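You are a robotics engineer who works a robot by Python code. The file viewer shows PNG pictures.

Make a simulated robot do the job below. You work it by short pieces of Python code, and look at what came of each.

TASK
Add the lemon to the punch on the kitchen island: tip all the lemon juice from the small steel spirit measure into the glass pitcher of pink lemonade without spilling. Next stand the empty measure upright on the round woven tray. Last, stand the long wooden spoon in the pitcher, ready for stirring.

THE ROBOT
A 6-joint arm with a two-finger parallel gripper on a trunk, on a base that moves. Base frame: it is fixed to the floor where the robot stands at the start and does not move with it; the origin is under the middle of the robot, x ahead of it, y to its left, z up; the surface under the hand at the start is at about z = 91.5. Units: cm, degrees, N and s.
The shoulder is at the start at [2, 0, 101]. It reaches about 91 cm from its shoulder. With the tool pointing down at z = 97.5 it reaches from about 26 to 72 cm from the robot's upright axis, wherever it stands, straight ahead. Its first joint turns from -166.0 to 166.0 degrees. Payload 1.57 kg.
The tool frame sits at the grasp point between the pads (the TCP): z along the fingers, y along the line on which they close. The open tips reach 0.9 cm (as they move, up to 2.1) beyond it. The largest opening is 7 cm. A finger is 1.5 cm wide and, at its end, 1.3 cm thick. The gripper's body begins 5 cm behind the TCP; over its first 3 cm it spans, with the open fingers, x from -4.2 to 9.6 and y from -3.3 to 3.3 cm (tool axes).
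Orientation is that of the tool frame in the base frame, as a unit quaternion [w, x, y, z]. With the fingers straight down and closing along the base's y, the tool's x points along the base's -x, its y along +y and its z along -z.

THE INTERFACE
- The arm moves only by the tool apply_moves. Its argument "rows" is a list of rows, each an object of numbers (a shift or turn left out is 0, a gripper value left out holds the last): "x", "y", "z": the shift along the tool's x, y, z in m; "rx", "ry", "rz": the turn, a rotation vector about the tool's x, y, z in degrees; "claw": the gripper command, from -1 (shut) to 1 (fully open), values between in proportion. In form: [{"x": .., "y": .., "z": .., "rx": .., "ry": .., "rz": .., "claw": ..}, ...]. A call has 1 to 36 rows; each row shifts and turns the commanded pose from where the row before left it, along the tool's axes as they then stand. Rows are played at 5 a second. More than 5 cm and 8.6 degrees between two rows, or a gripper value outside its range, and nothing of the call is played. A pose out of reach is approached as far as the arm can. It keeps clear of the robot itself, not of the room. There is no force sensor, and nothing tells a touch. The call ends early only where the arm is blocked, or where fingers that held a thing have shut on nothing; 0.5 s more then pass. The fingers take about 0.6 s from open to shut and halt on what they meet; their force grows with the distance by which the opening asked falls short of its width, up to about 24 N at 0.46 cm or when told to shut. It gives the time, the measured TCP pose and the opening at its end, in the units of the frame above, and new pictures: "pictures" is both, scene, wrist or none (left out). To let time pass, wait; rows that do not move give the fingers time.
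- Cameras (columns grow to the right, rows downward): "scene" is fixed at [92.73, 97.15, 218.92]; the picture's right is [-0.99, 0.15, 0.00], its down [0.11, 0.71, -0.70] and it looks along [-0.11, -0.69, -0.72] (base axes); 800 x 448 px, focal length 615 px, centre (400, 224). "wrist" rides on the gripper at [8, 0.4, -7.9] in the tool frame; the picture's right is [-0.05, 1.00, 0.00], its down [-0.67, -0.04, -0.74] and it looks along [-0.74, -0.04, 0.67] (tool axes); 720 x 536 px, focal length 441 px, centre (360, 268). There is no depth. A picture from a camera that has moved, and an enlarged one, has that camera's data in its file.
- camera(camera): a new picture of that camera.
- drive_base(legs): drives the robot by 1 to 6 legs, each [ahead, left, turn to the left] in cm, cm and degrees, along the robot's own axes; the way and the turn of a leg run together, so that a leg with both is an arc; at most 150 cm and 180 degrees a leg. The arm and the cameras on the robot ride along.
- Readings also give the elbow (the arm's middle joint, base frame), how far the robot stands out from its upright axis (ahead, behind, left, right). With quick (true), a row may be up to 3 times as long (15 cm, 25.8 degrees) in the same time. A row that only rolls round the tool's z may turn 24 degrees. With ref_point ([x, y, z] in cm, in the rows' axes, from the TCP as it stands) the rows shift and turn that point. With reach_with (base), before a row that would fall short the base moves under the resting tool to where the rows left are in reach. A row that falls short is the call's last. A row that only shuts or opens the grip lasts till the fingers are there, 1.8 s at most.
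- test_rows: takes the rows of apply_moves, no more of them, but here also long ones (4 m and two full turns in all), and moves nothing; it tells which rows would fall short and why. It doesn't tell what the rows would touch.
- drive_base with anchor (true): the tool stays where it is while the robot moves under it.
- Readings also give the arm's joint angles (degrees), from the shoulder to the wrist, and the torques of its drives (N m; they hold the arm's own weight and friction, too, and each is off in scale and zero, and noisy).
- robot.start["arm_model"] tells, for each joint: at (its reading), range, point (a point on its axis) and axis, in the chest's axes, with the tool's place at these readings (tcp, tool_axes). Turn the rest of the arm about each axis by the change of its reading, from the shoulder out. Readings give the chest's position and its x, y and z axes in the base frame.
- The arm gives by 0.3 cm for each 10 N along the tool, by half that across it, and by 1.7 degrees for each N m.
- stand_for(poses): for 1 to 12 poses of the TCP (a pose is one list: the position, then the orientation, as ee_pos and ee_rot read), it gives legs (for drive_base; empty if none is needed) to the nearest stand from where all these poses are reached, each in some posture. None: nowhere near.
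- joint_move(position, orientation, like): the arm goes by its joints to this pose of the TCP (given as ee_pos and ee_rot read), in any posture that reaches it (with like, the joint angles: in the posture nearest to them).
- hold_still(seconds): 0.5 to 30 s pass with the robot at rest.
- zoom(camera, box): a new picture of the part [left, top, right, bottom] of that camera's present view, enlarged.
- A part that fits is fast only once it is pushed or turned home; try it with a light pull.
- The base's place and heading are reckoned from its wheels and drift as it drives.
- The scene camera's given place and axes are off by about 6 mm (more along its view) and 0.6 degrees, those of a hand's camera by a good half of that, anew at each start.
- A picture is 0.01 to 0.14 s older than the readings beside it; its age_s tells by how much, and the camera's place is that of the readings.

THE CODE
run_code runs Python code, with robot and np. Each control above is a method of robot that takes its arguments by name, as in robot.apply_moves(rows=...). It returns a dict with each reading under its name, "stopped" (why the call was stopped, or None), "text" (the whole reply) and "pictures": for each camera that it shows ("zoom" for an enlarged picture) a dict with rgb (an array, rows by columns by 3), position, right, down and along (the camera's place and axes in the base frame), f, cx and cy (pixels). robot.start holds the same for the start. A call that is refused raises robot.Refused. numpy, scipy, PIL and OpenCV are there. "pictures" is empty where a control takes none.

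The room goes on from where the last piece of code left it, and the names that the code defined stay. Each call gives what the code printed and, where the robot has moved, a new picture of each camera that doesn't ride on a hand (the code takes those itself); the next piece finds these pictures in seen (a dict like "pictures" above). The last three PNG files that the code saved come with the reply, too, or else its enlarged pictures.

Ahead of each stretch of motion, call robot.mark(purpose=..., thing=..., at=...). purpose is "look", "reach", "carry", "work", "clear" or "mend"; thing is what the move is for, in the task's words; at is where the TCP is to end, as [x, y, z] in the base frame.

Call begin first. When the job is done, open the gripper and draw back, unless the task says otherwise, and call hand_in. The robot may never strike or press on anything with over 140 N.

Request:
begin()

```text
The code runs in /workdir/runs/start0.
time_s: 0.0
ee_pos: [34.45, -13.58, 99.91]
ee_rot: [0.0, 0.0, 1.0, 0.0]
gripper_width: 6.98
joint angles: [22.6, 0.3, 0.0, 125.9, 0.0, 53.8, -22.6]
joint torques: [0.76, -13.47, 1.05, -6.93, -0.15, 0.11, -0.01]
elbow: [5.49, -1.64, 137.07]
robot x, y, heading: [-0.02, 0.01, -0.1]
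stands out: [40.1, 32.5, 29.3, 28.5]
chest position: [0.01, 0.03, 100.97]
chest axes: [[1.0, 0.0, -0.0007], [0.0, 1.0, -0.0003], [0.0007, 0.0003, 1.0]]
at 0 s; pictures: scene
```

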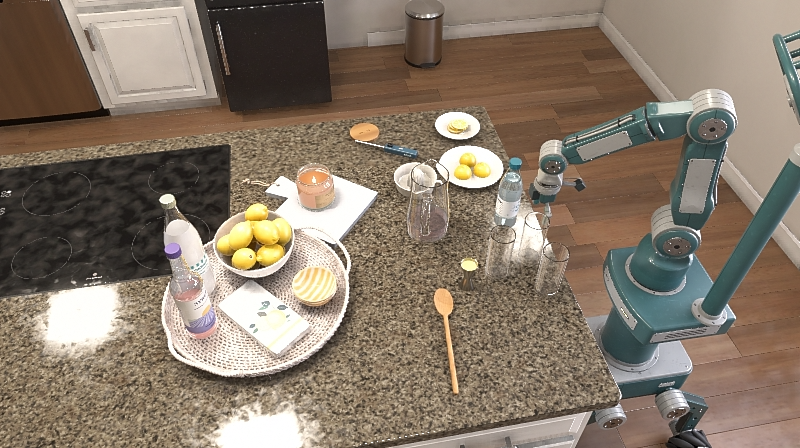

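```python
print(robot.start.keys())
print(robot.start['arm_model'])
print({k:v for k,v in robot.start['pictures']['scene'].items() if k!='rgb'})
from PIL import Image
def save(p,name): Image.fromarray(p['rgb']).save(name)
z1=robot.zoom(camera='scene',box=[380,140,580,310])['pictures']['zoom']
z2=robot.zoom(camera='scene',box=[420,240,520,310])['pictures']['zoom']
w0=robot.camera(camera='wrist')['pictures']['wrist']
save(z1,'z1.png');save(z2,'z2.png');save(w0,'w0.png')
for p in (z1,z2,w0): print(p['rgb'].shape,{k:v for k,v in p.items() if k!='rgb'})
```

```text
dict_keys(['stopped', 'text', 'time_s', 'ee_pos', 'ee_rot', 'gripper_width', 'joint angles', 'joint torques', 'elbow', 'robot x, y, heading', 'stands out', 'chest position', 'chest axes', 'pictures', 'arm_model'])
{'at': [22.65, 0.3, 0.0, 125.93, -0.01, 53.76, -22.65], 'range': [[-164.0, 164.0], [-84.0, 118.0], [0.0, 0.0], [2.0, 147.0], [-164.0, 164.0], [-115.0, 115.0], [-172.0, 172.0]], 'point': [[1.94, -0.03, -16.64], [1.93, -0.03, 0.11], [1.97, -0.06, 10.98], [5.59, -1.58, 36.31], [16.19, -6.0, 32.62], [34.31, -13.55, 18.24], [34.32, -13.55, 11.24]], 'axis': [[0.0007, 0.0003, -1.0], [0.385, 0.9229, 0.0006], [0.0, 0.0, 0.0], [0.385, 0.9229, 0.0006], [0.7448, -0.3104, -0.5907], [0.385, 0.9229, 0.0005], [0.0008, 0.0002, -1.0]], 'slides': [False, False, False, False, False, False, False], 'tcp': [34.33, -13.55, -0.87], 'tool_axes': [[-1.0, -0.0001, -0.0008], [-0.0001, 1.0, 0.0002], [0.0008, 0.0002, -1.0]]}
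{'position': array([ 92.73,  97.15, 218.92]), 'right': array([-0.9884,  0.1518,  0.    ]), 'down': array([ 0.1088,  0.7083, -0.6975]), 'along': array([-0.1059, -0.6894, -0.7166]), 'f': 615.4, 'cx': 400.0, 'cy': 224.0, 'age_s': 0.123}
(448, 800, 3) {'position': array([ 92.73,  97.15, 218.92]), 'right': array([-0.9884,  0.1518,  0.    ]), 'down': array([ 0.1088,  0.7083, -0.6975]), 'along': array([-0.1059, -0.6894, -0.7166]), 'f': 1621.9, 'cx': 189.2, 'cy': 221.4, 'age_s': 0.123}
(448, 800, 3) {'position': array([ 92.73,  97.15, 218.92]), 'right': array([-0.9884,  0.1518,  0.    ]), 'down': array([ 0.1088,  0.7083, -0.6975]), 'along': array([-0.1059, -0.6894, -0.7166]), 'f': 3938.8, 'cx': -48.0, 'cy': -102.4, 'age_s': 0.123}
(536, 720, 3) {'position': array([ 26.35, -12.94, 107.74]), 'right': array([ 0.0534,  0.9986, -0.0012]), 'down': array([ 0.6665, -0.0348,  0.7447]), 'along': array([ 0.7435, -0.0406, -0.6675]), 'f': 441.1, 'cx': 360.0, 'cy': 268.0, 'age_s': 0.115}
at 0 s; pictures: z1.png, z2.png, w0.png
```

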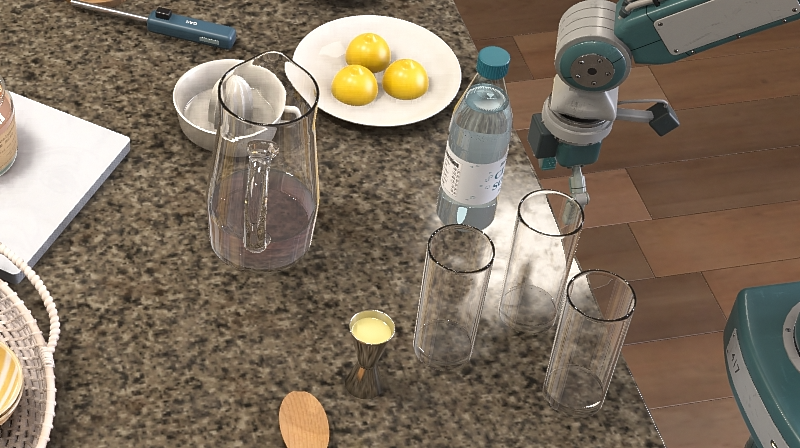

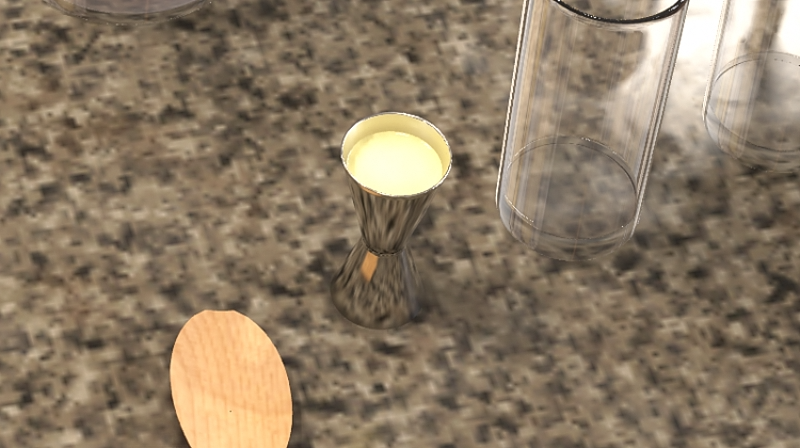

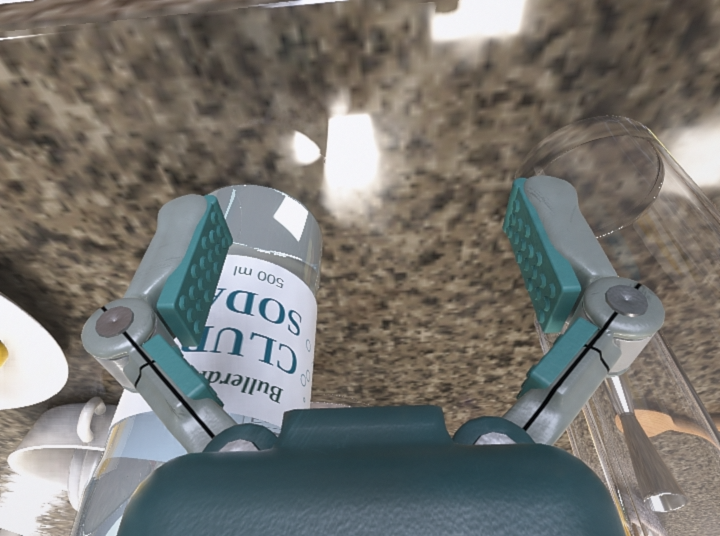

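```python
S=robot.start['pictures']['scene']
def ray(p,u,v):
    d=np.array(p['along'])+np.array(p['right'])*(u-p['cx'])/p['f']+np.array(p['down'])*(v-p['cy'])/p['f']
    return np.array(p['position'],float),d/np.linalg.norm(d)
def atz(p,u,v,z):
    o,d=ray(p,u,v); return o+d*(z-o[2])/d[2]
def proj(p,X):
    X=np.asarray(X,float)-p['position']; w=X@p['along']
    return np.stack([p['cx']+p['f']*(X@p['right'])/w,p['cy']+p['f']*(X@p['down'])/w],-1)
np.set_printoptions(precision=2,suppress=True)
Z=91.5
print('jig base',atz(z2,376,293,Z))
for h in (8,9,10,11,12): print(h,atz(z2,396.5,154.5,Z+h),atz(z2,341,155,Z+h)-atz(z2,452,155,Z+h))
print('pitcher base',atz(z1,261,232,Z))
for h in (18,20,22,24,26): print(h,atz(z1,269,90,Z+h),atz(z1,219,90,Z+h)-atz(z1,319,90,Z+h))
for n,(u,v) in dict(g1=(444,343),g2=(529,308),g3=(574,391),bottle=(466,212)).items(): print(n,atz(z1,u,v,Z))
for n,(u,v) in dict(spoon_tip=(441,288),spoon_end=(456,392),tray=(257,305),corner=(621,402),corner2=(484,106),edge=(390,441)).items(): print(n,atz(S,u,v,Z))
z3=robot.zoom(camera='scene',box=[140,180,380,390])['pictures']['zoom']
z4=robot.zoom(camera='scene',box=[390,150,470,250])['pictures']['zoom']
z5=robot.zoom(camera='scene',box=[400,280,500,400])['pictures']['zoom']
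save(z3,'z3.png');save(z4,'z4.png');save(z5,'z5.png')
```

```text
jig base [60.11 -0.36 91.5 ]
8 [59.77 -0.96 99.5 ] [ 4.36 -0.67  0.  ]
9 [ 60.04  -0.13 100.5 ] [ 4.33 -0.66  0.  ]
10 [ 60.32   0.69 101.5 ] [ 4.29 -0.66 -0.  ]
11 [ 60.6    1.51 102.5 ] [ 4.25 -0.65 -0.  ]
12 [ 60.87   2.33 103.5 ] [ 4.22 -0.65  0.  ]
pitcher base [ 66.41 -22.65  91.5 ]
18 [ 65.65 -25.4  109.5 ] [10.1  -1.55  0.  ]
20 [ 66.15 -23.16 111.5 ] [ 9.92 -1.52  0.  ]
22 [ 66.64 -20.92 113.5 ] [ 9.73 -1.49  0.  ]
24 [ 67.14 -18.68 115.5 ] [ 9.55 -1.47  0.  ]
26 [ 67.63 -16.44 117.5 ] [ 9.36 -1.44  0.  ]
g1 [50.8  -4.34 91.5 ]
g2 [40.81 -7.61 91.5 ]
g3 [39.63  3.66 91.5 ]
bottle [ 43.52 -22.23  91.5 ]
spoon_tip [66.82 -0.64 91.5 ]
spoon_end [69.39 29.41 91.5 ]
tray [114.5   -2.38  91.5 ]
corner [33.15 37.49 91.5 ]
corner2 [ 35.52 -78.72  91.5 ]
edge [85.92 38.62 91.5 ]
at 0 s; pictures: z3.png, z4.png, z5.png
```

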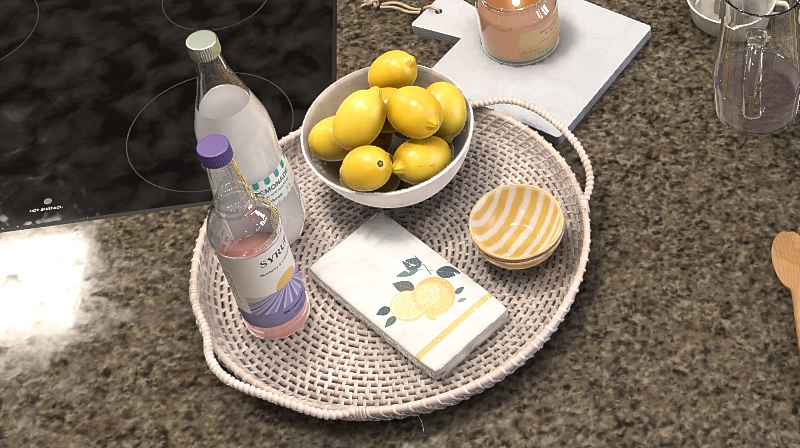

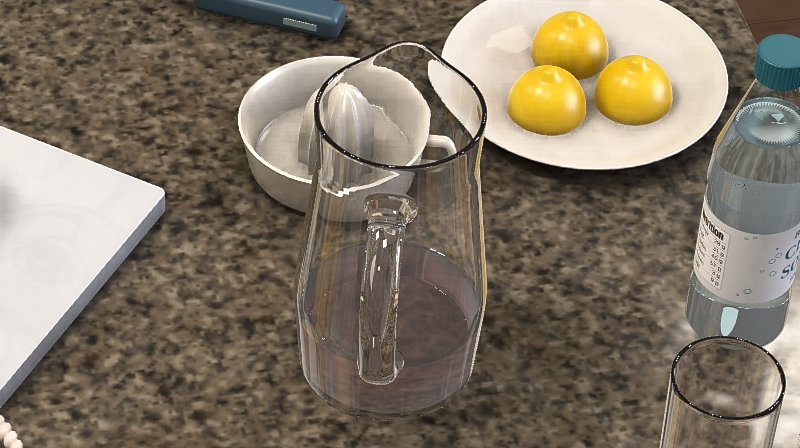

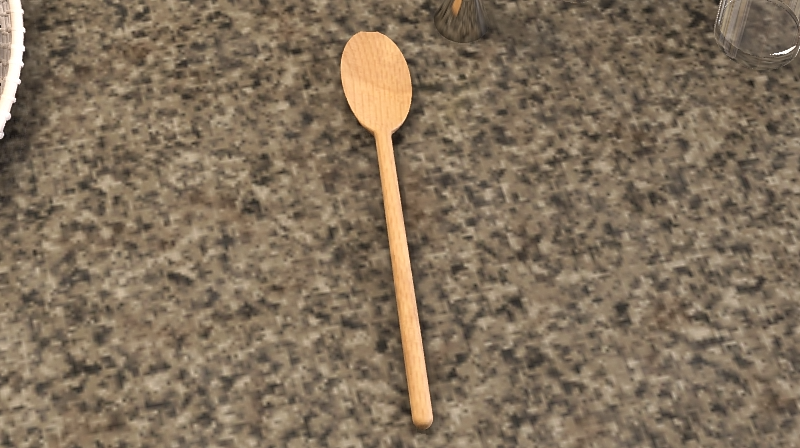

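```python
from scipy.spatial.transform import Rotation as Rot, Slerp
from scipy.optimize import least_squares
import cv2
AM=robot.start['arm_model']
q0=np.array(AM['at']); PT=np.array(AM['point']); AX=np.array(AM['axis']); RNG=np.array(AM['range'])
TCP0=np.array(AM['tcp']); R0=np.array(AM['tool_axes']).T
R0=Rot.from_matrix(R0).as_matrix()
last=robot.start
def chest(r): return np.array(r['chest position']),Rot.from_matrix(np.array(r['chest axes']).T).as_matrix()
def fk(q,ch=None,pts=False):
    cp,cR=ch if ch is not None else chest(last)
    R=np.eye(3);t=np.zeros(3);P=[]
    for i in range(7):
        P.append(cp+cR@(R@PT[i]+t))
        if i==2: continue
        Ri=Rot.from_rotvec(AX[i]/np.linalg.norm(AX[i])*np.radians(q[i]-q0[i])).as_matrix()
        t=t+R@(PT[i]-Ri@PT[i]);R=R@Ri
    p=cp+cR@(R@TCP0+t);Rt=cR@R@R0
    return (p,Rt,np.array(P)) if pts else (p,Rt)
IDX=[0,1,3,4,5,6]
def ik(p,R,seed,ch=None):
    def f(x):
        q=np.zeros(7);q[IDX]=x
        pp,RR=fk(q,ch)
        return np.r_[pp-p,Rot.from_matrix(RR@R.T).as_rotvec()*30]
    x0=np.clip(np.array(seed,float)[IDX],RNG[IDX,0]+.01,RNG[IDX,1]-.01)
    s=least_squares(f,x0,bounds=(RNG[IDX,0],RNG[IDX,1]))
    q=np.zeros(7);q[IDX]=s.x
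    return q,np.linalg.norm(s.fun)
def q2R(q): return Rot.from_quat([q[1],q[2],q[3],q[0]]).as_matrix()
def R2q(R):
    x,y,z,w=Rot.from_matrix(R).as_quat(); return [w,x,y,z]
def pose(r): return np.array(r['ee_pos'],float),q2R(r['ee_rot'])
def ori(az,pitch,roll=0):
    "tool z at azimuth az, pitched down; roll 0 = camera on top"
    a,t=np.radians([az,pitch])
    z=np.array([np.cos(a)*np.cos(t),np.sin(a)*np.cos(t),-np.sin(t)])
    x=np.array([np.cos(a)*np.sin(t),np.sin(a)*np.sin(t),np.cos(t)])
    return np.c_[x,np.cross(z,x),z]@Rot.from_euler('z',roll,degrees=True).as_matrix()
print(fk(q0))
for az in (-45,-60,-75):
  for seed in ([-15,40,0,90,90,60,120],[-15,40,0,90,-90,60,-120],[-15,40,0,90,90,-60,60],[-15,40,0,90,-90,-60,-60]):
    q,e=ik(np.array([60.1,-.3,95.7]),ori(az,25),seed)
    if e<.05: print(az,q)
print('jig top/base in wrist',proj(w0,[60.05,-.3,100.3]),proj(w0,[60.05,-.3,91.5]))
wz=robot.zoom(camera='wrist',box=[570,340,720,536])['pictures']['zoom'];save(wz,'wz.png')
print(proj(wz,[60.05,-.3,100.3]),proj(wz,[60.05,-.3,91.5]))
z6=robot.zoom(camera='scene',box=[560,220,800,448])['pictures']['zoom'];save(z6,'z6.png')
z7=robot.zoom(camera='scene',box=[500,130,620,240])['pictures']['zoom'];save(z7,'z7.png')
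p,R=pose(last)
print(proj(z7,[p,p+R@[8,.4,-7.9],p+R@[0,4,0.9],p+R@[0,-4,.9],p+R@[0,0,-19.1]]))
```

```text
(array([ 34.34, -13.52, 100.08]), array([[-1., -0.,  0.],
       [-0.,  1., -0.],
       [-0., -0., -1.]]))
-45 [-14.57  32.17   0.   110.02  82.45 -52.03 137.9 ]
-45 [-14.59  32.16   0.   110.02 -97.54  52.04 -42.11]
-45 [-14.57  32.17   0.   110.02  82.45 -52.03 137.9 ]
-45 [-14.59  32.16   0.   110.02 -97.54  52.04 -42.11]
-60 [-16.53  36.93   0.   100.91  98.2  -62.93 132.87]
-60 [-16.54  36.92   0.   100.91 -81.79  62.95 -47.14]
-60 [-16.53  36.93   0.   100.91  98.2  -62.93 132.87]
-60 [-16.54  36.92   0.   100.91 -81.79  62.95 -47.14]
-75 [-17.01  42.46   0.    90.22 110.14 -74.74 130.41]
-75 [-17.02  42.44   0.    90.22 -69.85  74.76 -49.6 ]
-75 [-17.01  42.46   0.    90.22 110.14 -74.74 130.41]
-75 [-17.02  42.44   0.    90.22 -69.85  74.76 -49.6 ]
jig top/base in wrist [575.71 514.35] [540.03 391.76]
[325.37 476.76] [227.8  141.52]
[[357.8  356.49]
 [499.62 261.73]
 [374.76 408.51]
 [336.8  324.72]
 [411.93 137.46]]
at 0 s; pictures: wz.png, z6.png, z7.png
```

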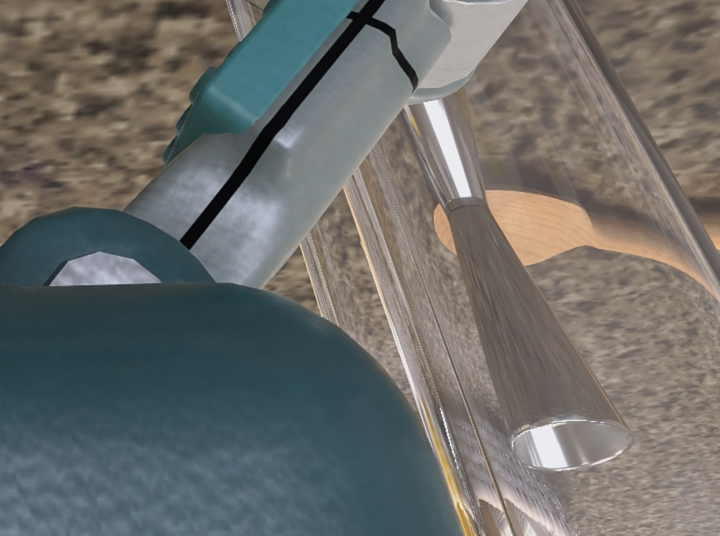

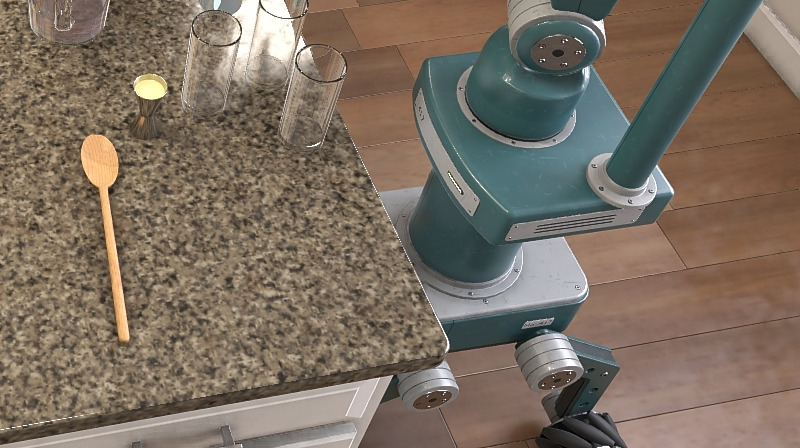

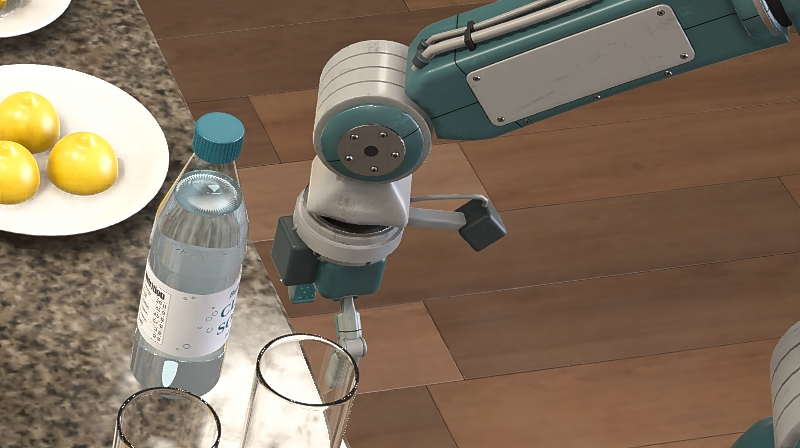

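```python
def tri(*rays):
    A=np.zeros((3,3));b=np.zeros(3)
    for o,d in rays:
        M=np.eye(3)-np.outer(d,d);A+=M;b+=M@o
    X=np.linalg.solve(A,b)
    return X,[round(float(np.linalg.norm(np.cross(X-o,d))),2) for o,d in rays]
print('top',tri(ray(wz,571,444),ray(z2,396.5,154.5)))
print('waist',tri(ray(wz,466,205),ray(z2,385,243)))
print('spoon tip',tri(ray(wz,433,215),ray(z2,217,310)))
print('spoon neck',tri(ray(wz,592,228),ray(z5,383,133)))
print('g2 base',tri(ray(w0,590,175),ray(z1,529,308)))
print(atz(wz,433,215,92.5),atz(wz,592,228,92.5),atz(w0,590,175,92))
for z in (99,100,101,102): print(z,atz(wz,571,444,z),np.linalg.norm(atz(wz,511,448,z)-atz(wz,632,438,z)))
wa=robot.zoom(camera='wrist',box=[0,0,720,120])['pictures']['zoom'];save(wa,'wa.png')
wb=robot.zoom(camera='wrist',box=[480,90,720,270])['pictures']['zoom'];save(wb,'wb.png')
wc=robot.zoom(camera='wrist',box=[0,270,260,536])['pictures']['zoom'];save(wc,'wc.png')
```

```text
top (array([ 59.31,   3.04, 101.19]), [2.37, 2.37])
waist (array([59.1 ,  2.74, 95.51]), [2.39, 2.39])
spoon tip (array([65.69,  4.47, 93.6 ]), [3.2, 3.2])
spoon neck (array([66.69, 10.99, 92.81]), [1.94, 1.94])
g2 base (array([39.85, -5.05, 92.59]), [2.1, 2.1])
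[63.24  6.39 92.5 ] [64.49 11.69 92.5 ] [38.38 -3.64 92.  ]
99 [62.72  7.34 99.  ] 2.8730447925661147
100 [ 58.56   5.02 100.  ] 2.544321132089444
101 [ 54.4   2.7 101. ] 2.2155974716127718
102 [ 50.24   0.38 102.  ] 1.8868738111360976
at 0 s; pictures: wa.png, wb.png, wc.png
```

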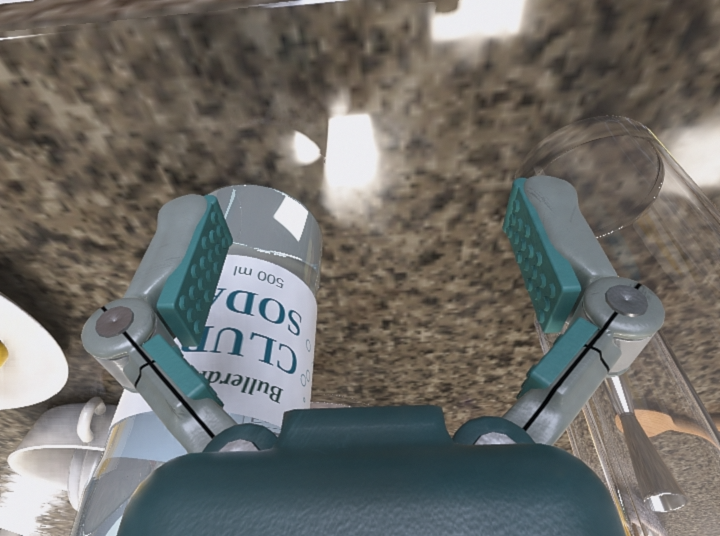

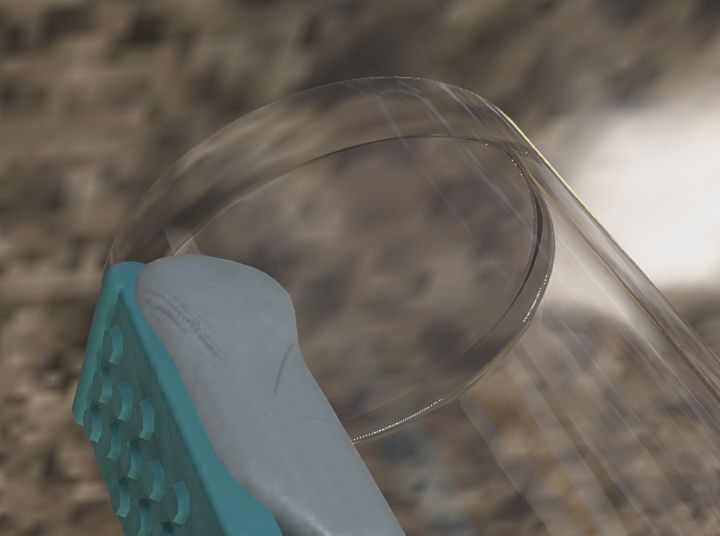

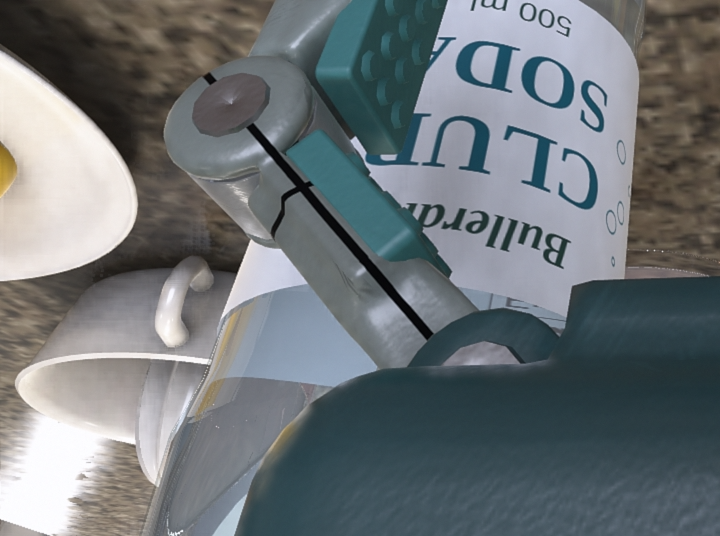

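```python
from scipy.interpolate import CubicSpline, PchipInterpolator
def dense_joint(qs,n=200,ts=None):
    qs=np.array(qs); 
    if ts is None: ts=np.r_[0,np.cumsum(np.linalg.norm(np.diff(qs,axis=0),axis=1)**.5)]
    sp=PchipInterpolator(ts,qs)
    return [fk(q) for q in sp(np.linspace(ts[0],ts[-1],n))]
def dense_line(a,b,n=60):
    sl=Slerp([0,1],Rot.from_matrix([a[1],b[1]]))
    return [(a[0]+(np.array(b[0])-a[0])*t,sl(t).as_matrix()) for t in np.linspace(0,1,n)]
def sample(path,vmax=4.0,wmax=7.5,ramp=3):
    P=np.array([p for p,_ in path]);Rs=Rot.from_matrix([R for _,R in path])
    ds=np.maximum(np.linalg.norm(np.diff(P,axis=0),axis=1)/vmax,np.degrees((Rs[:-1].inv()*Rs[1:]).magnitude())/wmax)+1e-9
    s=np.r_[0,np.cumsum(ds)]
    n=1
    while True:
        w=np.array([min(1,(i+.7)/ramp,(n-i-.3)/ramp) for i in range(n)])
        if w.sum()>=s[-1]: break
        n+=1
    t=np.minimum(np.cumsum(w)/w.sum()*s[-1],s[-1])
    sl=Slerp(s,Rs)
    return [(np.array([np.interp(x,s,P[:,k]) for k in range(3)]),sl(x).as_matrix()) for x in t]
def to_rows(start,poses,claw=None):
    p,R=start;rows=[]
    for i,(pn,Rn) in enumerate(poses):
        d=R.T@(pn-p)/100;r=Rot.from_matrix(R.T@Rn).as_rotvec(degrees=True)
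        row=dict(x=float(d[0]),y=float(d[1]),z=float(d[2]),rx=float(r[0]),ry=float(r[1]),rz=float(r[2]))
        if claw is not None:
            c=claw[i] if hasattr(claw,'__len__') else claw
            if c is not None: row['claw']=float(c)
        rows.append(row);p,R=pn,Rn
    return rows
def box(x,y,z,n=4):
    return np.array([[a,b,c] for a in np.linspace(*x,n) for b in np.linspace(*y,n) for c in np.linspace(*z,n)])
def handpts(w=7):
    return np.vstack([box((-.8,.8),(w/2,w/2+1.8),(-5,2 if w<5 else 1),3),box((-.8,.8),(-w/2-1.8,-w/2),(-5,2 if w<5 else 1),3),box((-4.2,4),(-3.3,3.3),(-8,-5)),box((-5,4.2),(-4,4),(-13,-8)),box((6,10.5),(-2,2.8),(-10.5,-6.5),3),box((-4.5,4.5),(-4.5,4.5),(-23,-13))])
OBS=dict(g1=(49,-.5,3.5,107),g2=(38.6,-3.7,3.5,107),g3=(38,7.3,3.5,107),bottle=(41.3,-18.3,3.3,106),neck=(41.3,-18.3,1.6,114),pitcher=(64.7,-19,6,113),handle=(66,-11,2.5,110))
def clearance(p,R,q=None,w=7,extra=None,obs=None):
    H=handpts(w)
    if extra is not None: H=np.vstack([H,extra])
    X=p+H@R.T; rad=np.zeros(len(X))
    if q is not None:
        _,_,P=fk(q,pts=True)
        A=np.vstack([np.linspace(P[1],P[3],8),np.linspace(P[3],P[5],10)])
        X=np.vstack([X,A]);rad=np.r_[rad,np.full(len(A),6.)]
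    out={}
    for k,(x,y,r,top) in (obs or OBS).items():
        dr=np.hypot(X[:,0]-x,X[:,1]-y)-r;dz=X[:,2]-top
        d=np.where((dr>0)&(dz>0),np.hypot(dr,dz),np.maximum(dr,dz))-rad
        out[k]=d.min()
    out['counter']=(X[:,2]-rad-Z)[(X[:,0]>31)&(X[:,1]<42)].min(initial=99)
    k=min(out,key=out.get);return k,round(float(out[k]),1)
def check(poses,w=7,extra=None,q=None,obs=None):
    q=np.array(last['joint angles']) if q is None else q
    for p,R in poses:
        q,e=ik(p,R,q)
        print(p,q[IDX].round(0),'e%.2f'%e,clearance(p,R,q,w,extra,obs))
    return q
J=np.array([58.5,4.0,95.6]);AZ=-58;PITCH=28
Rg=ori(AZ,PITCH)
p0,Rs0=pose(last)
pre=J-Rg[:,2]*9+[0,0,5]
qpre,e=ik(pre,Rg,[-16,37,0,100,-82,63,-47]);print(pre,qpre,e)
up=(np.array([35.5,-11,123.]),Rs0@Rot.from_euler('z',-0,degrees=True).as_matrix())
def bez(pts,n=80):
    pts=np.array(pts,float);from math import comb
    k=len(pts)-1;t=np.linspace(0,1,n)[:,None]
    return sum(comb(k,i)*t**i*(1-t)**(k-i)*pts[i] for i in range(k+1))
seg1=sample([(p,Rs0) for p in bez([p0,p0+[-1,0,10],p0+[-1,0,18],up[0]])])
qup=check(seg1)
qmid=(qup+qpre)/2
pm,Rm=fk(qmid);print('mid',pm,Rm@[-.74,0,.67])
qmid,_=ik(np.array([pm[0],pm[1]+2,119]),Rm,qmid)
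seg2=sample(dense_joint([qup,qmid,qpre]))
check(seg2,q=qup)
print(robot.test_rows(rows=to_rows((p0,Rs0),seg1+seg2))['text'])
```

```text
[ 54.29  10.74 104.83] [-29.99  25.67   0.   100.91 -67.9   72.26 -57.4 ] 2.825945682441501e-14
[ 34.37 -13.58 100.77] [ 23.  -0. 125.  -0.  55. -23.] e0.00 ('bottle', -0.2)
[ 34.18 -13.58 102.85] [ 23.  -2. 124.  -0.  59. -23.] e0.00 ('neck', 0.6)
[ 33.95 -13.55 106.16] [ 23.  -5. 120.  -0.  64. -23.] e0.00 ('neck', 0.9)
[ 33.81 -13.46 109.85] [ 23.  -7. 116.  -0.  70. -23.] e0.00 ('neck', 2.2)
[ 33.84 -13.24 113.53] [ 23.  -8. 112.  -0.  76. -23.] e0.00 ('neck', 5.0)
[ 34.12 -12.78 117.18] [ 22.  -8. 106.  -0.  82. -22.] e0.00 ('neck', 5.3)
[ 34.68 -12.04 120.37] [ 20.  -8. 101.  -0.  87. -20.] e0.00 ('neck', 6.9)
[ 35.22 -11.35 122.26] [ 19.  -7.  97.  -0.  90. -19.] e0.00 ('neck', 8.3)
[ 35.5 -11.  123. ] [ 18.  -7.  95.  -0.  91. -18.] e0.00 ('neck', 8.9)
mid [ 45.66  -6.09 113.16] [ 0.41  0.1  -0.9 ]
[ 35.79 -10.89 122.99] [ 17.  -6.  95.  -1.  91. -19.] e0.00 ('neck', 8.8)
[ 36.49 -10.62 122.92] [ 16.  -5.  94.  -3.  91. -20.] e0.00 ('neck', 8.6)
[ 37.6  -10.12 122.73] [ 13.  -4.  93.  -6.  91. -23.] e0.00 ('neck', 8.5)
[ 38.82  -9.48 122.42] [  9.  -2.  92. -10.  91. -26.] e0.00 ('neck', 8.5)
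[ 40.03  -8.76 122.  ] [  6.  -0.  91. -14.  91. -29.] e0.00 ('neck', 8.6)
[ 41.22  -7.96 121.49] [  3.   2.  91. -18.  91. -31.] e0.00 ('neck', 8.8)
[ 42.39  -7.08 120.92] [  0.   3.  90. -22.  91. -34.] e0.00 ('neck', 9.4)
[ 43.53  -6.13 120.29] [ -3.   5.  90. -26.  91. -36.] e0.00 ('neck', 10.4)
[ 44.65  -5.09 119.63] [ -6.   7.  90. -30.  91. -39.] e0.00 ('g2', 9.8)
[ 45.76  -3.98 118.94] [ -9.   9.  90. -34.  91. -41.] e0.00 ('g2', 9.1)
[ 46.9   -2.78 118.12] [-11.  11.  90. -38.  90. -43.] e0.00 ('g2', 8.4)
[ 48.08  -1.49 117.12] [-14.  13.  90. -41.  89. -45.] e0.00 ('g1', 7.5)
[ 49.24  -0.11 115.95] [-16.  15.  91. -45.  88. -47.] e0.00 ('g1', 6.3)
[ 50.35   1.35 114.64] [-19.  16.  92. -49.  86. -49.] e0.00 ('g1', 5.1)
[ 51.38   2.89 113.2 ] [-21.  18.  93. -52.  84. -51.] e0.00 ('g1', 3.8)
[ 52.29   4.5  111.64] [-23.  20.  95. -56.  81. -52.] e0.00 ('g1', 2.5)
[ 53.06   6.15 109.95] [-25.  21.  96. -59.  79. -54.] e0.00 ('g1', 1.8)
[ 53.67   7.84 108.14] [-27.  23.  98. -62.  77. -55.] e0.00 ('g1', 1.9)
[ 54.07   9.38 106.43] [-29.  24.  99. -65.  74. -56.] e0.00 ('g1', 2.9)
[ 54.24  10.34 105.3 ] [-30.  25. 100. -67.  73. -57.] e0.00 ('g1', 3.7)
[ 54.29  10.74 104.83] [-30.  26. 101. -68.  72. -57.] e0.00 ('g1', 4.0)
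every row is in reach
at 0 s; pictures: scene
```

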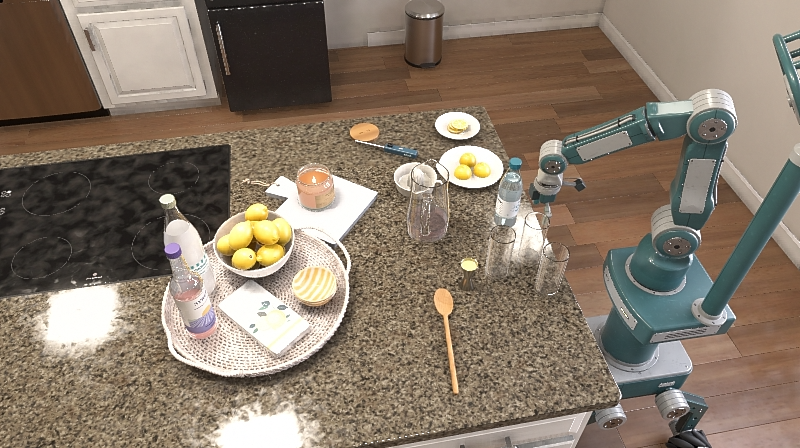

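```python
LOG=[]
def go(poses,claw=None,pictures='wrist',start=None,**kw):
    global last,CMD
    rows=to_rows(start if start is not None else pose(last),poses,claw)
    r=robot.apply_moves(rows=rows,pictures=pictures,**kw)
    last=r;LOG.append(r);CMD=poses[-1]
    p,R=pose(r)
    print('stopped',r['stopped'],'t',r['time_s'],'pos',p,'err',p-poses[-1][0],'rot err',Rot.from_matrix(R@poses[-1][1].T).as_rotvec(degrees=True),'w',r['gripper_width'],'q',r['joint angles'])
    return r
seg1=sample([(p,Rs0) for p in bez([p0,p0+[-2,0.5,9],p0+[-1.5,0.5,18],up[0]])])
robot.mark(purpose='reach',thing='steel spirit measure',at=[float(v) for v in J])
r=go(seg1)
w1=r['pictures']['wrist'];save(w1,'w1.png')
print(r['text'])
z8=robot.zoom(camera='scene',box=[500,60,630,170])['pictures']['zoom'];save(z8,'z8.png')
```

```text
stopped None t 3.0 pos [ 35.52 -10.97 122.95] err [ 0.02  0.03 -0.05] rot err [0.   0.11 0.  ] w 6.98 q [18.2, -6.8, 0.0, 95.1, 0.0, 91.8, -18.2]
time_s: 3.0
ee_pos: [35.52, -10.97, 122.95]
ee_rot: [-0.001, 0.0, 1.0, 0.0]
gripper_width: 6.98
joint angles: [18.2, -6.8, 0.0, 95.1, 0.0, 91.8, -18.2]
joint torques: [1.19, -11.82, 1.16, -7.69, -0.08, 0.2, -0.08]
elbow: [1.49, 0.18, 137.1]
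joints allow a turn about the tool's z of: [190.0, -150.0]
robot x, y, heading: [-0.02, 0.01, -0.1]
stands out: [40.4, 32.5, 29.3, 28.5]
chest position: [0.01, 0.04, 100.97]
chest axes: [[1.0, 0.0, -0.0006], [0.0, 1.0, -0.0004], [0.0006, 0.0004, 1.0]]
at 3 s; pictures: scene, w1.png, z8.png
```

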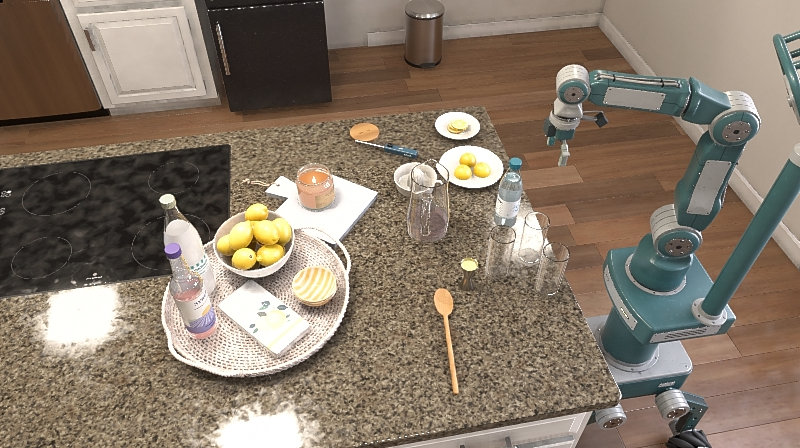

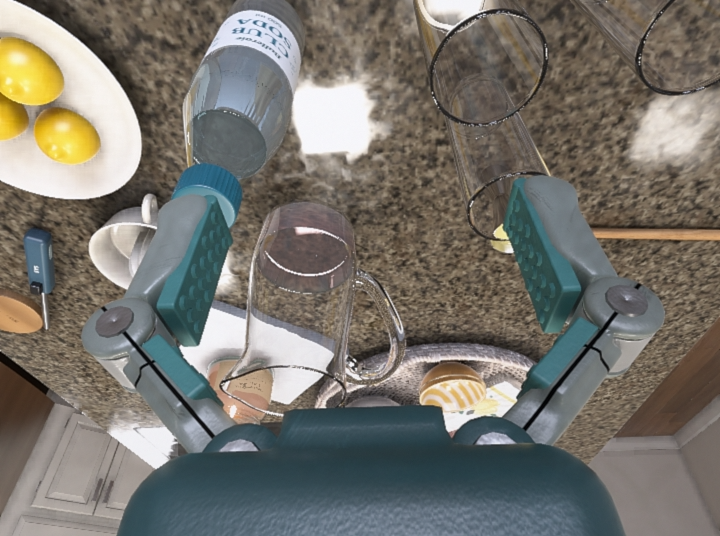

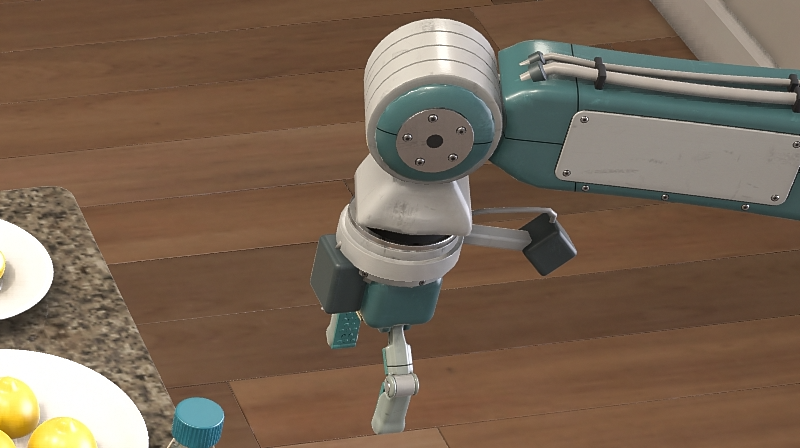

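```python
wp=robot.zoom(camera='wrist',box=[190,190,430,430])['pictures']['zoom'];save(wp,'wp.png')
wt=robot.zoom(camera='wrist',box=[300,300,560,450])['pictures']['zoom']
sA=robot.zoom(camera='scene',box=[340,190,540,302])['pictures']['zoom']
sB=robot.zoom(camera='scene',box=[400,270,600,382])['pictures']['zoom']
def rect(p,x0,x1,y0,y1,z=Z,res=.1):
    xs=np.arange(x0,x1,res);ys=np.arange(y0,y1,res)
    G=np.stack(list(np.meshgrid(xs,ys))+[np.full((len(ys),len(xs)),z)],-1)
    uv=proj(p,G).astype(np.float32)
    return cv2.remap(p['rgb'],uv[...,0]-.5,uv[...,1]-.5,cv2.INTER_LINEAR)
a=rect(w1,30,95,-40,20);b=rect(sA,30,95,-40,20)
Image.fromarray(np.hstack([a,b])).save('rect.png')
```

```text
at 3 s; pictures: wp.png, rect.png
```

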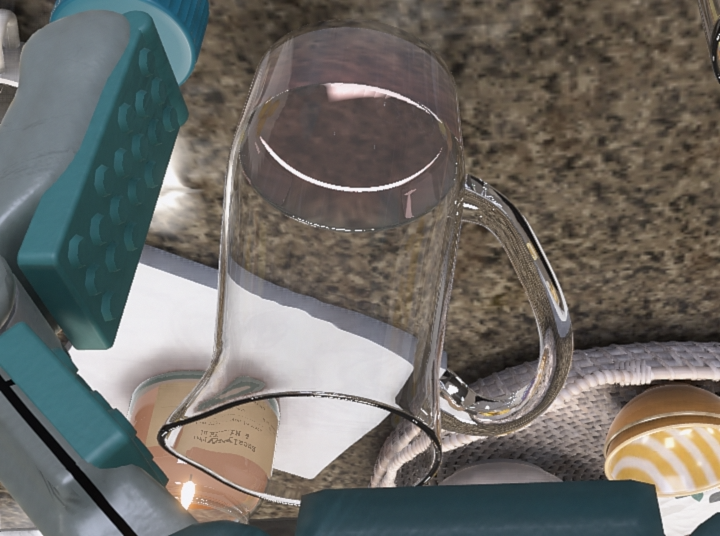

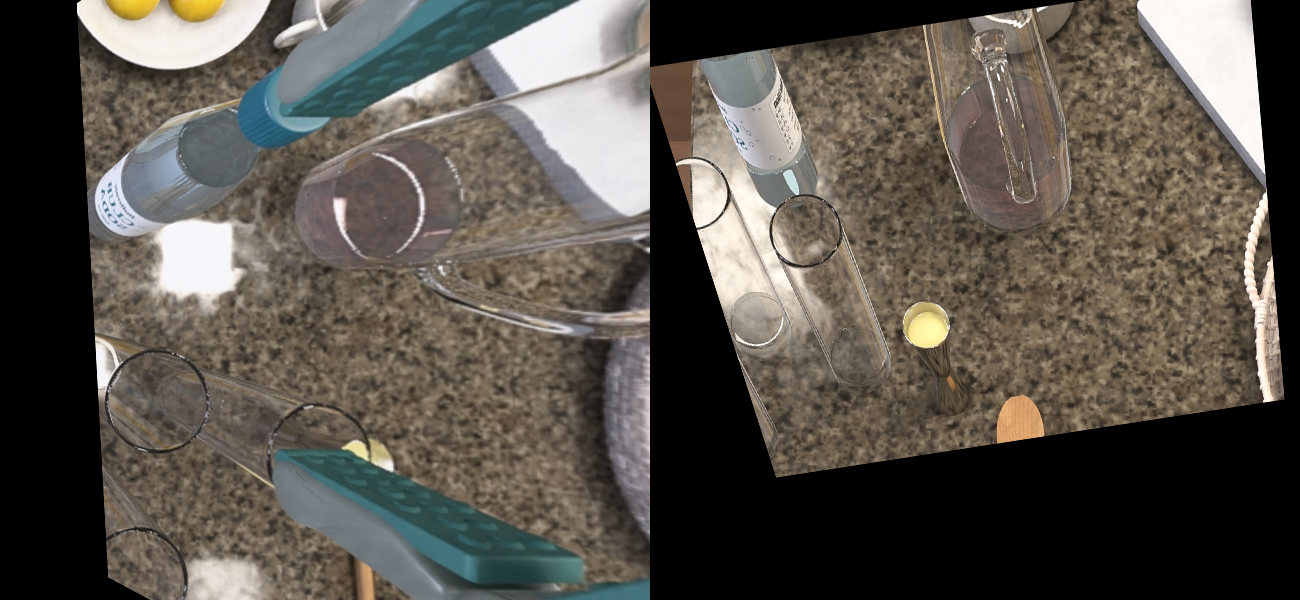

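```python
def bp(im,s1=1.5,s2=8):
    g=cv2.cvtColor(im,cv2.COLOR_RGB2GRAY).astype(np.float32)
    return cv2.GaussianBlur(g,(0,0),s1)-cv2.GaussianBlur(g,(0,0),s2)
def match(pa,pb,x0,x1,y0,y1,half=30,search=70,thr=.6,step=30,res=.1):
    A=rect(pa,x0,x1,y0,y1,res=res);B=rect(pb,x0,x1,y0,y1,res=res);a=bp(A);b=bp(B);out=[]
    for j in range(half,a.shape[0]-half,step):
        for i in range(half,a.shape[1]-half,step):
            T=A[j-half:j+half,i-half:i+half].astype(int)
            if (T.sum(2)==0).any() or ((T[...,0]-T[...,2])<2).mean()>.08 or (T[...,0]-T[...,2]>70).mean()>.01: continue
            t=a[j-half:j+half,i-half:i+half]
            j0=max(0,j-half-search);i0=max(0,i-half-search)
            m=cv2.matchTemplate(b[j0:j+half+search,i0:i+half+search],t,cv2.TM_CCOEFF_NORMED)
            _,mx,_,(u,v)=cv2.minMaxLoc(m)
            if mx<thr or u in(0,m.shape[1]-1) or v in (0,m.shape[0]-1): continue
            du=.5*(m[v,u-1]-m[v,u+1])/(m[v,u-1]-2*m[v,u]+m[v,u+1]);dv=.5*(m[v-1,u]-m[v+1,u])/(m[v-1,u]-2*m[v,u]+m[v+1,u])
            Xa=np.array([x0+i*res,y0+j*res,Z]);Xb=np.array([x0+(i0+u+du+half)*res,y0+(j0+v+dv+half)*res,Z])
            out.append((Xa,Xb,mx,proj(pa,Xa),proj(pb,Xb)))
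    return out
M1=match(w1,sA,30,95,-40,25)+match(w1,sB,30,95,-40,25)
for m in M1: print(m[0],m[0]-m[1],round(m[2],2))
M0=match(w0,w1,30,70,-30,10,half=18,search=20,step=18)
print()
for m in M0: print(m[0],m[0]-m[1],round(m[2],2))
```

```text
0.98
[69.  -4.  91.5] [-2.35  3.18  0.  ] 0.99
[72.  -4.  91.5] [-2.34  3.19  0.  ] 0.99
[75.  -4.  91.5] [-2.34  3.21  0.  ] 0.99
[78.  -4.  91.5] [-2.34  3.22  0.  ] 0.98
[81.  -4.  91.5] [-2.33  3.23  0.  ] 0.95
[84.  -4.  91.5] [-2.33  3.23  0.  ] 0.64
[63.  -1.  91.5] [-2.37  3.14  0.  ] 0.66
[66.  -1.  91.5] [-2.37  3.15  0.  ] 0.88
[69.  -1.  91.5] [-2.37  3.16  0.  ] 0.98
[72.  -1.  91.5] [-2.36  3.17  0.  ] 0.99
[75.  -1.  91.5] [-2.35  3.19  0.  ] 0.98
[78.  -1.  91.5] [-2.35  3.2   0.  ] 0.98
[81.  -1.  91.5] [-2.35  3.22  0.  ] 0.97
[84.  -1.  91.5] [-2.35  3.23  0.  ] 0.95
[69.   2.  91.5] [-2.41  3.19  0.  ] 0.8
[72.   2.  91.5] [-2.37  3.17  0.  ] 0.96
[75.   2.  91.5] [-2.36  3.2   0.  ] 0.91
[78.   2.  91.5] [-2.36  3.21  0.  ] 0.84
[81.   2.  91.5] [-1.07 -6.6   0.  ] 0.69
[84.   2.  91.5] [-2.56 -5.89  0.  ] 0.85
[87.   2.  91.5] [ 0.06 -6.4   0.  ] 0.97
[45.   5.  91.5] [-2.47  2.94  0.  ] 0.61
[48.   5.  91.5] [-2.47  2.97  0.  ] 0.6
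[81.   5.  91.5] [ 3.8  -5.19  0.  ] 0.75
[84.   5.  91.5] [ 4.02 -3.9   0.  ] 0.77
[87.   5.  91.5] [-2.3 -4.3  0. ] 0.84
[51.   8.  91.5] [ 5.7  -6.21  0.  ] 1.0
[54.   8.  91.5] [ 2.4 -5.9  0. ] 0.6
[78.   8.  91.5] [ 6.6 -5.6  0. ] 0.98
[81.   8.  91.5] [-3.1  -1.59  0.  ] 0.76
[54.  11.  91.5] [ 6.3  -6.09  0.  ] 0.88
[84.  11.  91.5] [ 5.1 -5.9  0. ] 0.63
[45.  14.  91.5] [ 0.7  -1.33  0.  ] 0.8
[51.  14.  91.5] [-0.47  0.7   0.  ] 0.88
[54.  14.  91.5] [6.05 0.1  0.  ] 1.0
[57.  14.  91.5] [ 5.7  -4.71  0.  ] 0.9
[51.  17.  91.5] [3.1  2.79 0.  ] 0.89
[54.  17.  91.5] [1.03 3.9  0.  ] 0.71
[57.  17.  91.5] [3.93 3.9  0.  ] 0.84
[ 57.  -19.   91.5] [-1.8 -6.3  0. ] 0.89
[ 60.  -19.   91.5] [-5.51 -5.3   0.  ] 1.0
[ 63.  -19.   91.5] [-4.41 -5.    0.  ] 1.0
[ 66.  -19.   91.5] [ 2.19 -5.6   0.  ] 0.92
[ 69.  -19.   91.5] [ 0.08 -4.8   0.  ] 1.0
[ 72.  -19.   91.5] [ 2.98 -4.8   0.  ] 1.0
[ 75.  -19.   91.5] [ 5.38 -4.7   0.  ] 1.0
[ 78.  -19.   91.5] [-4.58 -4.6   0.  ] 1.0
[ 81.  -19.   91.5] [-1.59 -4.71  0.  ] 1.0
[ 84.  -19.   91.5] [ 1.31 -4.78  0.  ] 0.86
[ 57.  -16.   91.5] [-6.63 -2.7   0.  ] 1.0
[ 60.  -16.   91.5] [-6.03 -2.31  0.  ] 1.0
[ 63.  -16.   91.5] [-5.83 -1.9   0.  ] 1.0
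[ 66.  -16.   91.5] [-4.22 -1.7   0.  ] 1.0
[ 69.  -16.   91.5] [-0.7  -1.69  0.  ] 1.0
[ 72.  -16.   91.5] [ 1.08 -1.6   0.  ] 0.86
[ 75.  -16.   91.5] [ 3.87 -1.6   0.  ] 1.0
[ 78.  -16.   91.5] [-4.08 -1.73  0.  ] 0.96
[ 81.  -16.   91.5] [-1.17 -1.8   0.  ] 0.88
[ 84.  -16.   91.5] [ 2.13 -1.6   0.  ] 0.96
[ 87.  -16.   91.5] [ 4.74 -1.6   0.  ] 1.0
[ 57.  -13.   91.5] [-0.73 -0.6   0.  ] 0.94
[ 60.  -13.   91.5] [-4.62  0.4   0.  ] 1.0
[ 63.  -13.   91.5] [ 4.65 -0.5   0.  ] 1.0
[ 66.  -13.   91.5] [-2.94  1.1   0.  ] 1.0
[ 69.  -13.   91.5] [-1.33  1.3   0.  ] 1.0
[ 72.  -13.   91.5] [0.97 1.39 0.  ] 1.0
[ 75.  -13.   91.5] [5.87 1.1  0.  ] 1.0
[ 78.  -13.   91.5] [-4.58  0.75  0.  ] 1.0
[ 81.  -13.   91.5] [-0.87  1.4   0.  ] 1.0
[ 84.  -13.   91.5] [2.32 1.4  0.  ] 0.96
[ 87.  -13.   91.5] [4.63 1.32 0.  ] 1.0
[ 57.  -10.   91.5] [-6.31  3.3   0.  ] 1.0
[ 60.  -10.   91.5] [-5.93  3.6   0.  ] 1.0
[ 63.  -10.   91.5] [-4.82  3.9   0.  ] 1.0
[ 66.  -10.   91.5] [3.27 3.1  0.  ] 1.0
[ 69.  -10.   91.5] [-1.68  4.39  0.  ] 0.9
[ 72.  -10.   91.5] [6.07 3.6  0.  ] 0.91
[ 75.  -10.   91.5] [4.89 4.3  0.  ] 1.0
[ 78.  -10.   91.5] [-4.79  3.8   0.  ] 1.0
[ 81.  -10.   91.5] [-1.9   2.87  0.  ] 0.75
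[ 84.  -10.   91.5] [0.8  0.51 0.  ] 0.99
[ 87.  -10.   91.5] [4.31 3.94 0.  ] 1.0
[45.  -7.  91.5] [-3.12  3.9   0.  ] 1.0
[48.  -7.  91.5] [-2.33  4.2   0.  ] 1.0
[51.  -7.  91.5] [-5.62  5.2   0.  ] 0.95
[54.  -7.  91.5] [0.15 4.8  0.  ] 1.0
[57.  -7.  91.5] [-6.82  6.3   0.  ] 1.0
[60.  -7.  91.5] [-3.22  6.2   0.  ] 1.0
[63.  -7.  91.5] [-5.02  6.9   0.  ] 1.0
[66.  -7.  91.5] [-0.62  6.7   0.  ] 1.0
[78.  -7.  91.5] [-5.  5.  0.] 0.96
[81.  -7.  91.5] [-1.48  6.91  0.  ] 0.99
[84.  -7.  91.5] [1.32 6.9  0.  ] 0.91
[45.  -4.  91.5] [4.4  5.78 0.  ] 1.0
[48.  -4.  91.5] [2.69 6.5  0.  ] 1.0
[51.  -4.  91.5] [6.89 6.31 0.  ] 0.99
[78.  -4.  91.5] [-6.1   0.39  0.  ] 0.72
[81.  -4.  91.5] [-2.2   6.09  0.  ] 0.85
[87.  -4.  91.5] [ 2.8  -0.21  0.  ] 1.0
[66.  -1.  91.5] [-2.37  3.08  0.  ] 0.67
[69.  -1.  91.5] [-2.37  3.16  0.  ] 0.87
[72.  -1.  91.5] [-2.31  3.17  0.  ] 0.69
[78.  -1.  91.5] [-6.    3.83  0.  ] 0.73
[81.  -1.  91.5] [-2.7   5.79  0.  ] 0.91
[84.  -1.  91.5] [-0.49  0.82  0.  ] 0.63
[87.  -1.  91.5] [3.01 4.1  0.  ] 0.85
[69.   2.  91.5] [-2.4   3.19  0.  ] 0.8
[72.   2.  91.5] [-2.34  3.16  0.  ] 0.83
[78.   2.  91.5] [-6.5   3.69  0.  ] 0.9
[81.   2.  91.5] [-3.5  3.7  0. ] 0.86
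[84.   2.  91.5] [-1.7  -4.11  0.  ] 0.72
[87.   2.  91.5] [ 1.9 -0.2  0. ] 0.9
[45.   5.  91.5] [-2.47  2.94  0.  ] 0.61
[48.   5.  91.5] [-2.47  2.97  0.  ] 0.6
[51.   5.  91.5] [-2.45  3.03  0.  ] 0.61
[72.   5.  91.5] [-2.33  3.13  0.  ] 0.73
[81.   5.  91.5] [-3.9   4.08  0.  ] 0.73
[84.   5.  91.5] [-2.49 -6.19  0.  ] 0.69
[87.   5.  91.5] [2.2  4.91 0.  ] 1.0
[45.   8.  91.5] [-2.49  3.03  0.  ] 0.84
[48.   8.  91.5] [-2.47  3.04  0.  ] 0.89
[51.   8.  91.5] [-2.46  3.07  0.  ] 0.95
[54.   8.  91.5] [-2.47  3.1   0.  ] 0.65
[84.   8.  91.5] [-2.3  -2.11  0.  ] 0.72
[48.  11.  91.5] [-2.47  3.04  0.  ] 0.87
[51.  11.  91.5] [-2.47  3.07  0.  ] 0.98
[54.  11.  91.5] [-2.46  3.08  0.  ] 0.95
[84.  11.  91.5] [-1.7  5.1  0. ] 0.84
[87.  11.  91.5] [1.6  6.91 0.  ] 1.0
[90.  11.  91.5] [4.2 4.7 0. ] 1.0
[51.  14.  91.5] [-2.48  3.09  0.  ] 0.68
[54.  14.  91.5] [-2.46  3.08  0.  ] 0.76
[57.  14.  91.5] [-2.44  3.06  0.  ] 0.85
[90.  14.  91.5] [ 2.3 -5.2  0. ] 1.0
[57.  17.  91.5] [-2.46  3.05  0.  ] 0.7
[60.  17.  91.5] [-2.44  3.07  0.  ] 0.96
[57.  20.  91.5] [-2.47  3.05  0.  ] 0.65
[60.  20.  91.5] [-2.45  3.06  0.  ] 0.95

[ 40.8 -28.2  91.5] [ 0.21 -0.09  0.  ] 0.91
[ 42.6 -28.2  91.5] [ 0.25 -0.1   0.  ] 0.98
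[ 40.8 -26.4  91.5] [ 0.2  -0.06  0.  ] 0.83
[ 35.4 -22.8  91.5] [ 1.9  -1.62  0.  ] 0.97
[ 33.6 -21.   91.5] [ 0.1  -0.38  0.  ] 0.82
[ 35.4 -21.   91.5] [1.9  0.25 0.  ] 1.0
[ 33.6 -19.2  91.5] [0.1  1.61 0.  ] 0.95
[ 35.4 -19.2  91.5] [1.8 0.1 0. ] 0.82
[ 33.6 -17.4  91.5] [0.  1.6 0. ] 0.65
[ 35.4 -17.4  91.5] [ 1.6 -1.8  0. ] 0.82
[ 40.8 -13.8  91.5] [-0.06  0.    0.  ] 0.7
[ 42.6 -13.8  91.5] [0.16 0.1  0.  ] 0.83
[ 58.8 -13.8  91.5] [0.38 0.06 0.  ] 0.64
[ 60.6 -13.8  91.5] [0.43 0.07 0.  ] 0.61
[ 42.6 -12.   91.5] [0.16 0.1  0.  ] 0.86
[ 44.4 -12.   91.5] [0.16 0.12 0.  ] 0.62
[ 58.8 -12.   91.5] [0.36 0.1  0.  ] 0.78
[ 35.4 -10.2  91.5] [ 1.2  -1.67  0.  ] 0.9
[ 42.6 -10.2  91.5] [0.16 0.11 0.  ] 0.91
[ 44.4 -10.2  91.5] [0.18 0.11 0.  ] 0.77
[ 57.  -10.2  91.5] [0.3  0.13 0.  ] 0.77
[ 58.8 -10.2  91.5] [0.33 0.16 0.  ] 0.92
[42.6 -8.4 91.5] [0.15 0.15 0.  ] 0.93
[44.4 -8.4 91.5] [0.18 0.13 0.  ] 0.87
[46.2 -8.4 91.5] [0.24 0.08 0.  ] 0.7
[48.  -8.4 91.5] [0.28 0.05 0.  ] 0.61
[53.4 -8.4 91.5] [0.27 0.15 0.  ] 0.68
[55.2 -8.4 91.5] [0.25 0.14 0.  ] 0.84
[57.  -8.4 91.5] [0.29 0.15 0.  ] 0.95
[58.8 -8.4 91.5] [0.3  0.16 0.  ] 0.97
[60.6 -8.4 91.5] [0.32 0.16 0.  ] 0.92
[33.6 -6.6 91.5] [-0.6   1.01  0.  ] 1.0
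[46.2 -6.6 91.5] [0.2  0.15 0.  ] 0.85
[48.  -6.6 91.5] [0.21 0.13 0.  ] 0.92
[49.8 -6.6 91.5] [0.22 0.11 0.  ] 0.91
[51.6 -6.6 91.5] [0.22 0.11 0.  ] 0.9
[53.4 -6.6 91.5] [0.22 0.15 0.  ] 0.96
[55.2 -6.6 91.5] [0.26 0.16 0.  ] 0.97
[57.  -6.6 91.5] [0.29 0.17 0.  ] 0.99
[58.8 -6.6 91.5] [0.29 0.17 0.  ] 0.99
[60.6 -6.6 91.5] [0.3  0.16 0.  ] 0.97
[35.4 -4.8 91.5] [1.   0.01 0.  ] 1.0
[49.8 -4.8 91.5] [0.16 0.16 0.  ] 0.82
[51.6 -4.8 91.5] [0.21 0.17 0.  ] 0.99
[53.4 -4.8 91.5] [0.22 0.16 0.  ] 0.99
[55.2 -4.8 91.5] [0.24 0.17 0.  ] 0.98
[57.  -4.8 91.5] [0.26 0.17 0.  ] 0.99
[58.8 -4.8 91.5] [0.27 0.17 0.  ] 0.99
[60.6 -4.8 91.5] [0.28 0.18 0.  ] 0.99
[62.4 -4.8 91.5] [0.31 0.18 0.  ] 0.97
[35.4 -3.  91.5] [ 0.9  -0.06  0.  ] 0.86
[53.4 -3.  91.5] [0.22 0.15 0.  ] 0.96
[42.6  0.6 91.5] [0.09 0.21 0.  ] 0.66
[44.4  2.4 91.5] [-0.01  0.22  0.  ] 0.83
[55.2  7.8 91.5] [0.07 0.13 0.  ] 0.62
at 3 s; pictures: none, as the robot has not moved
```

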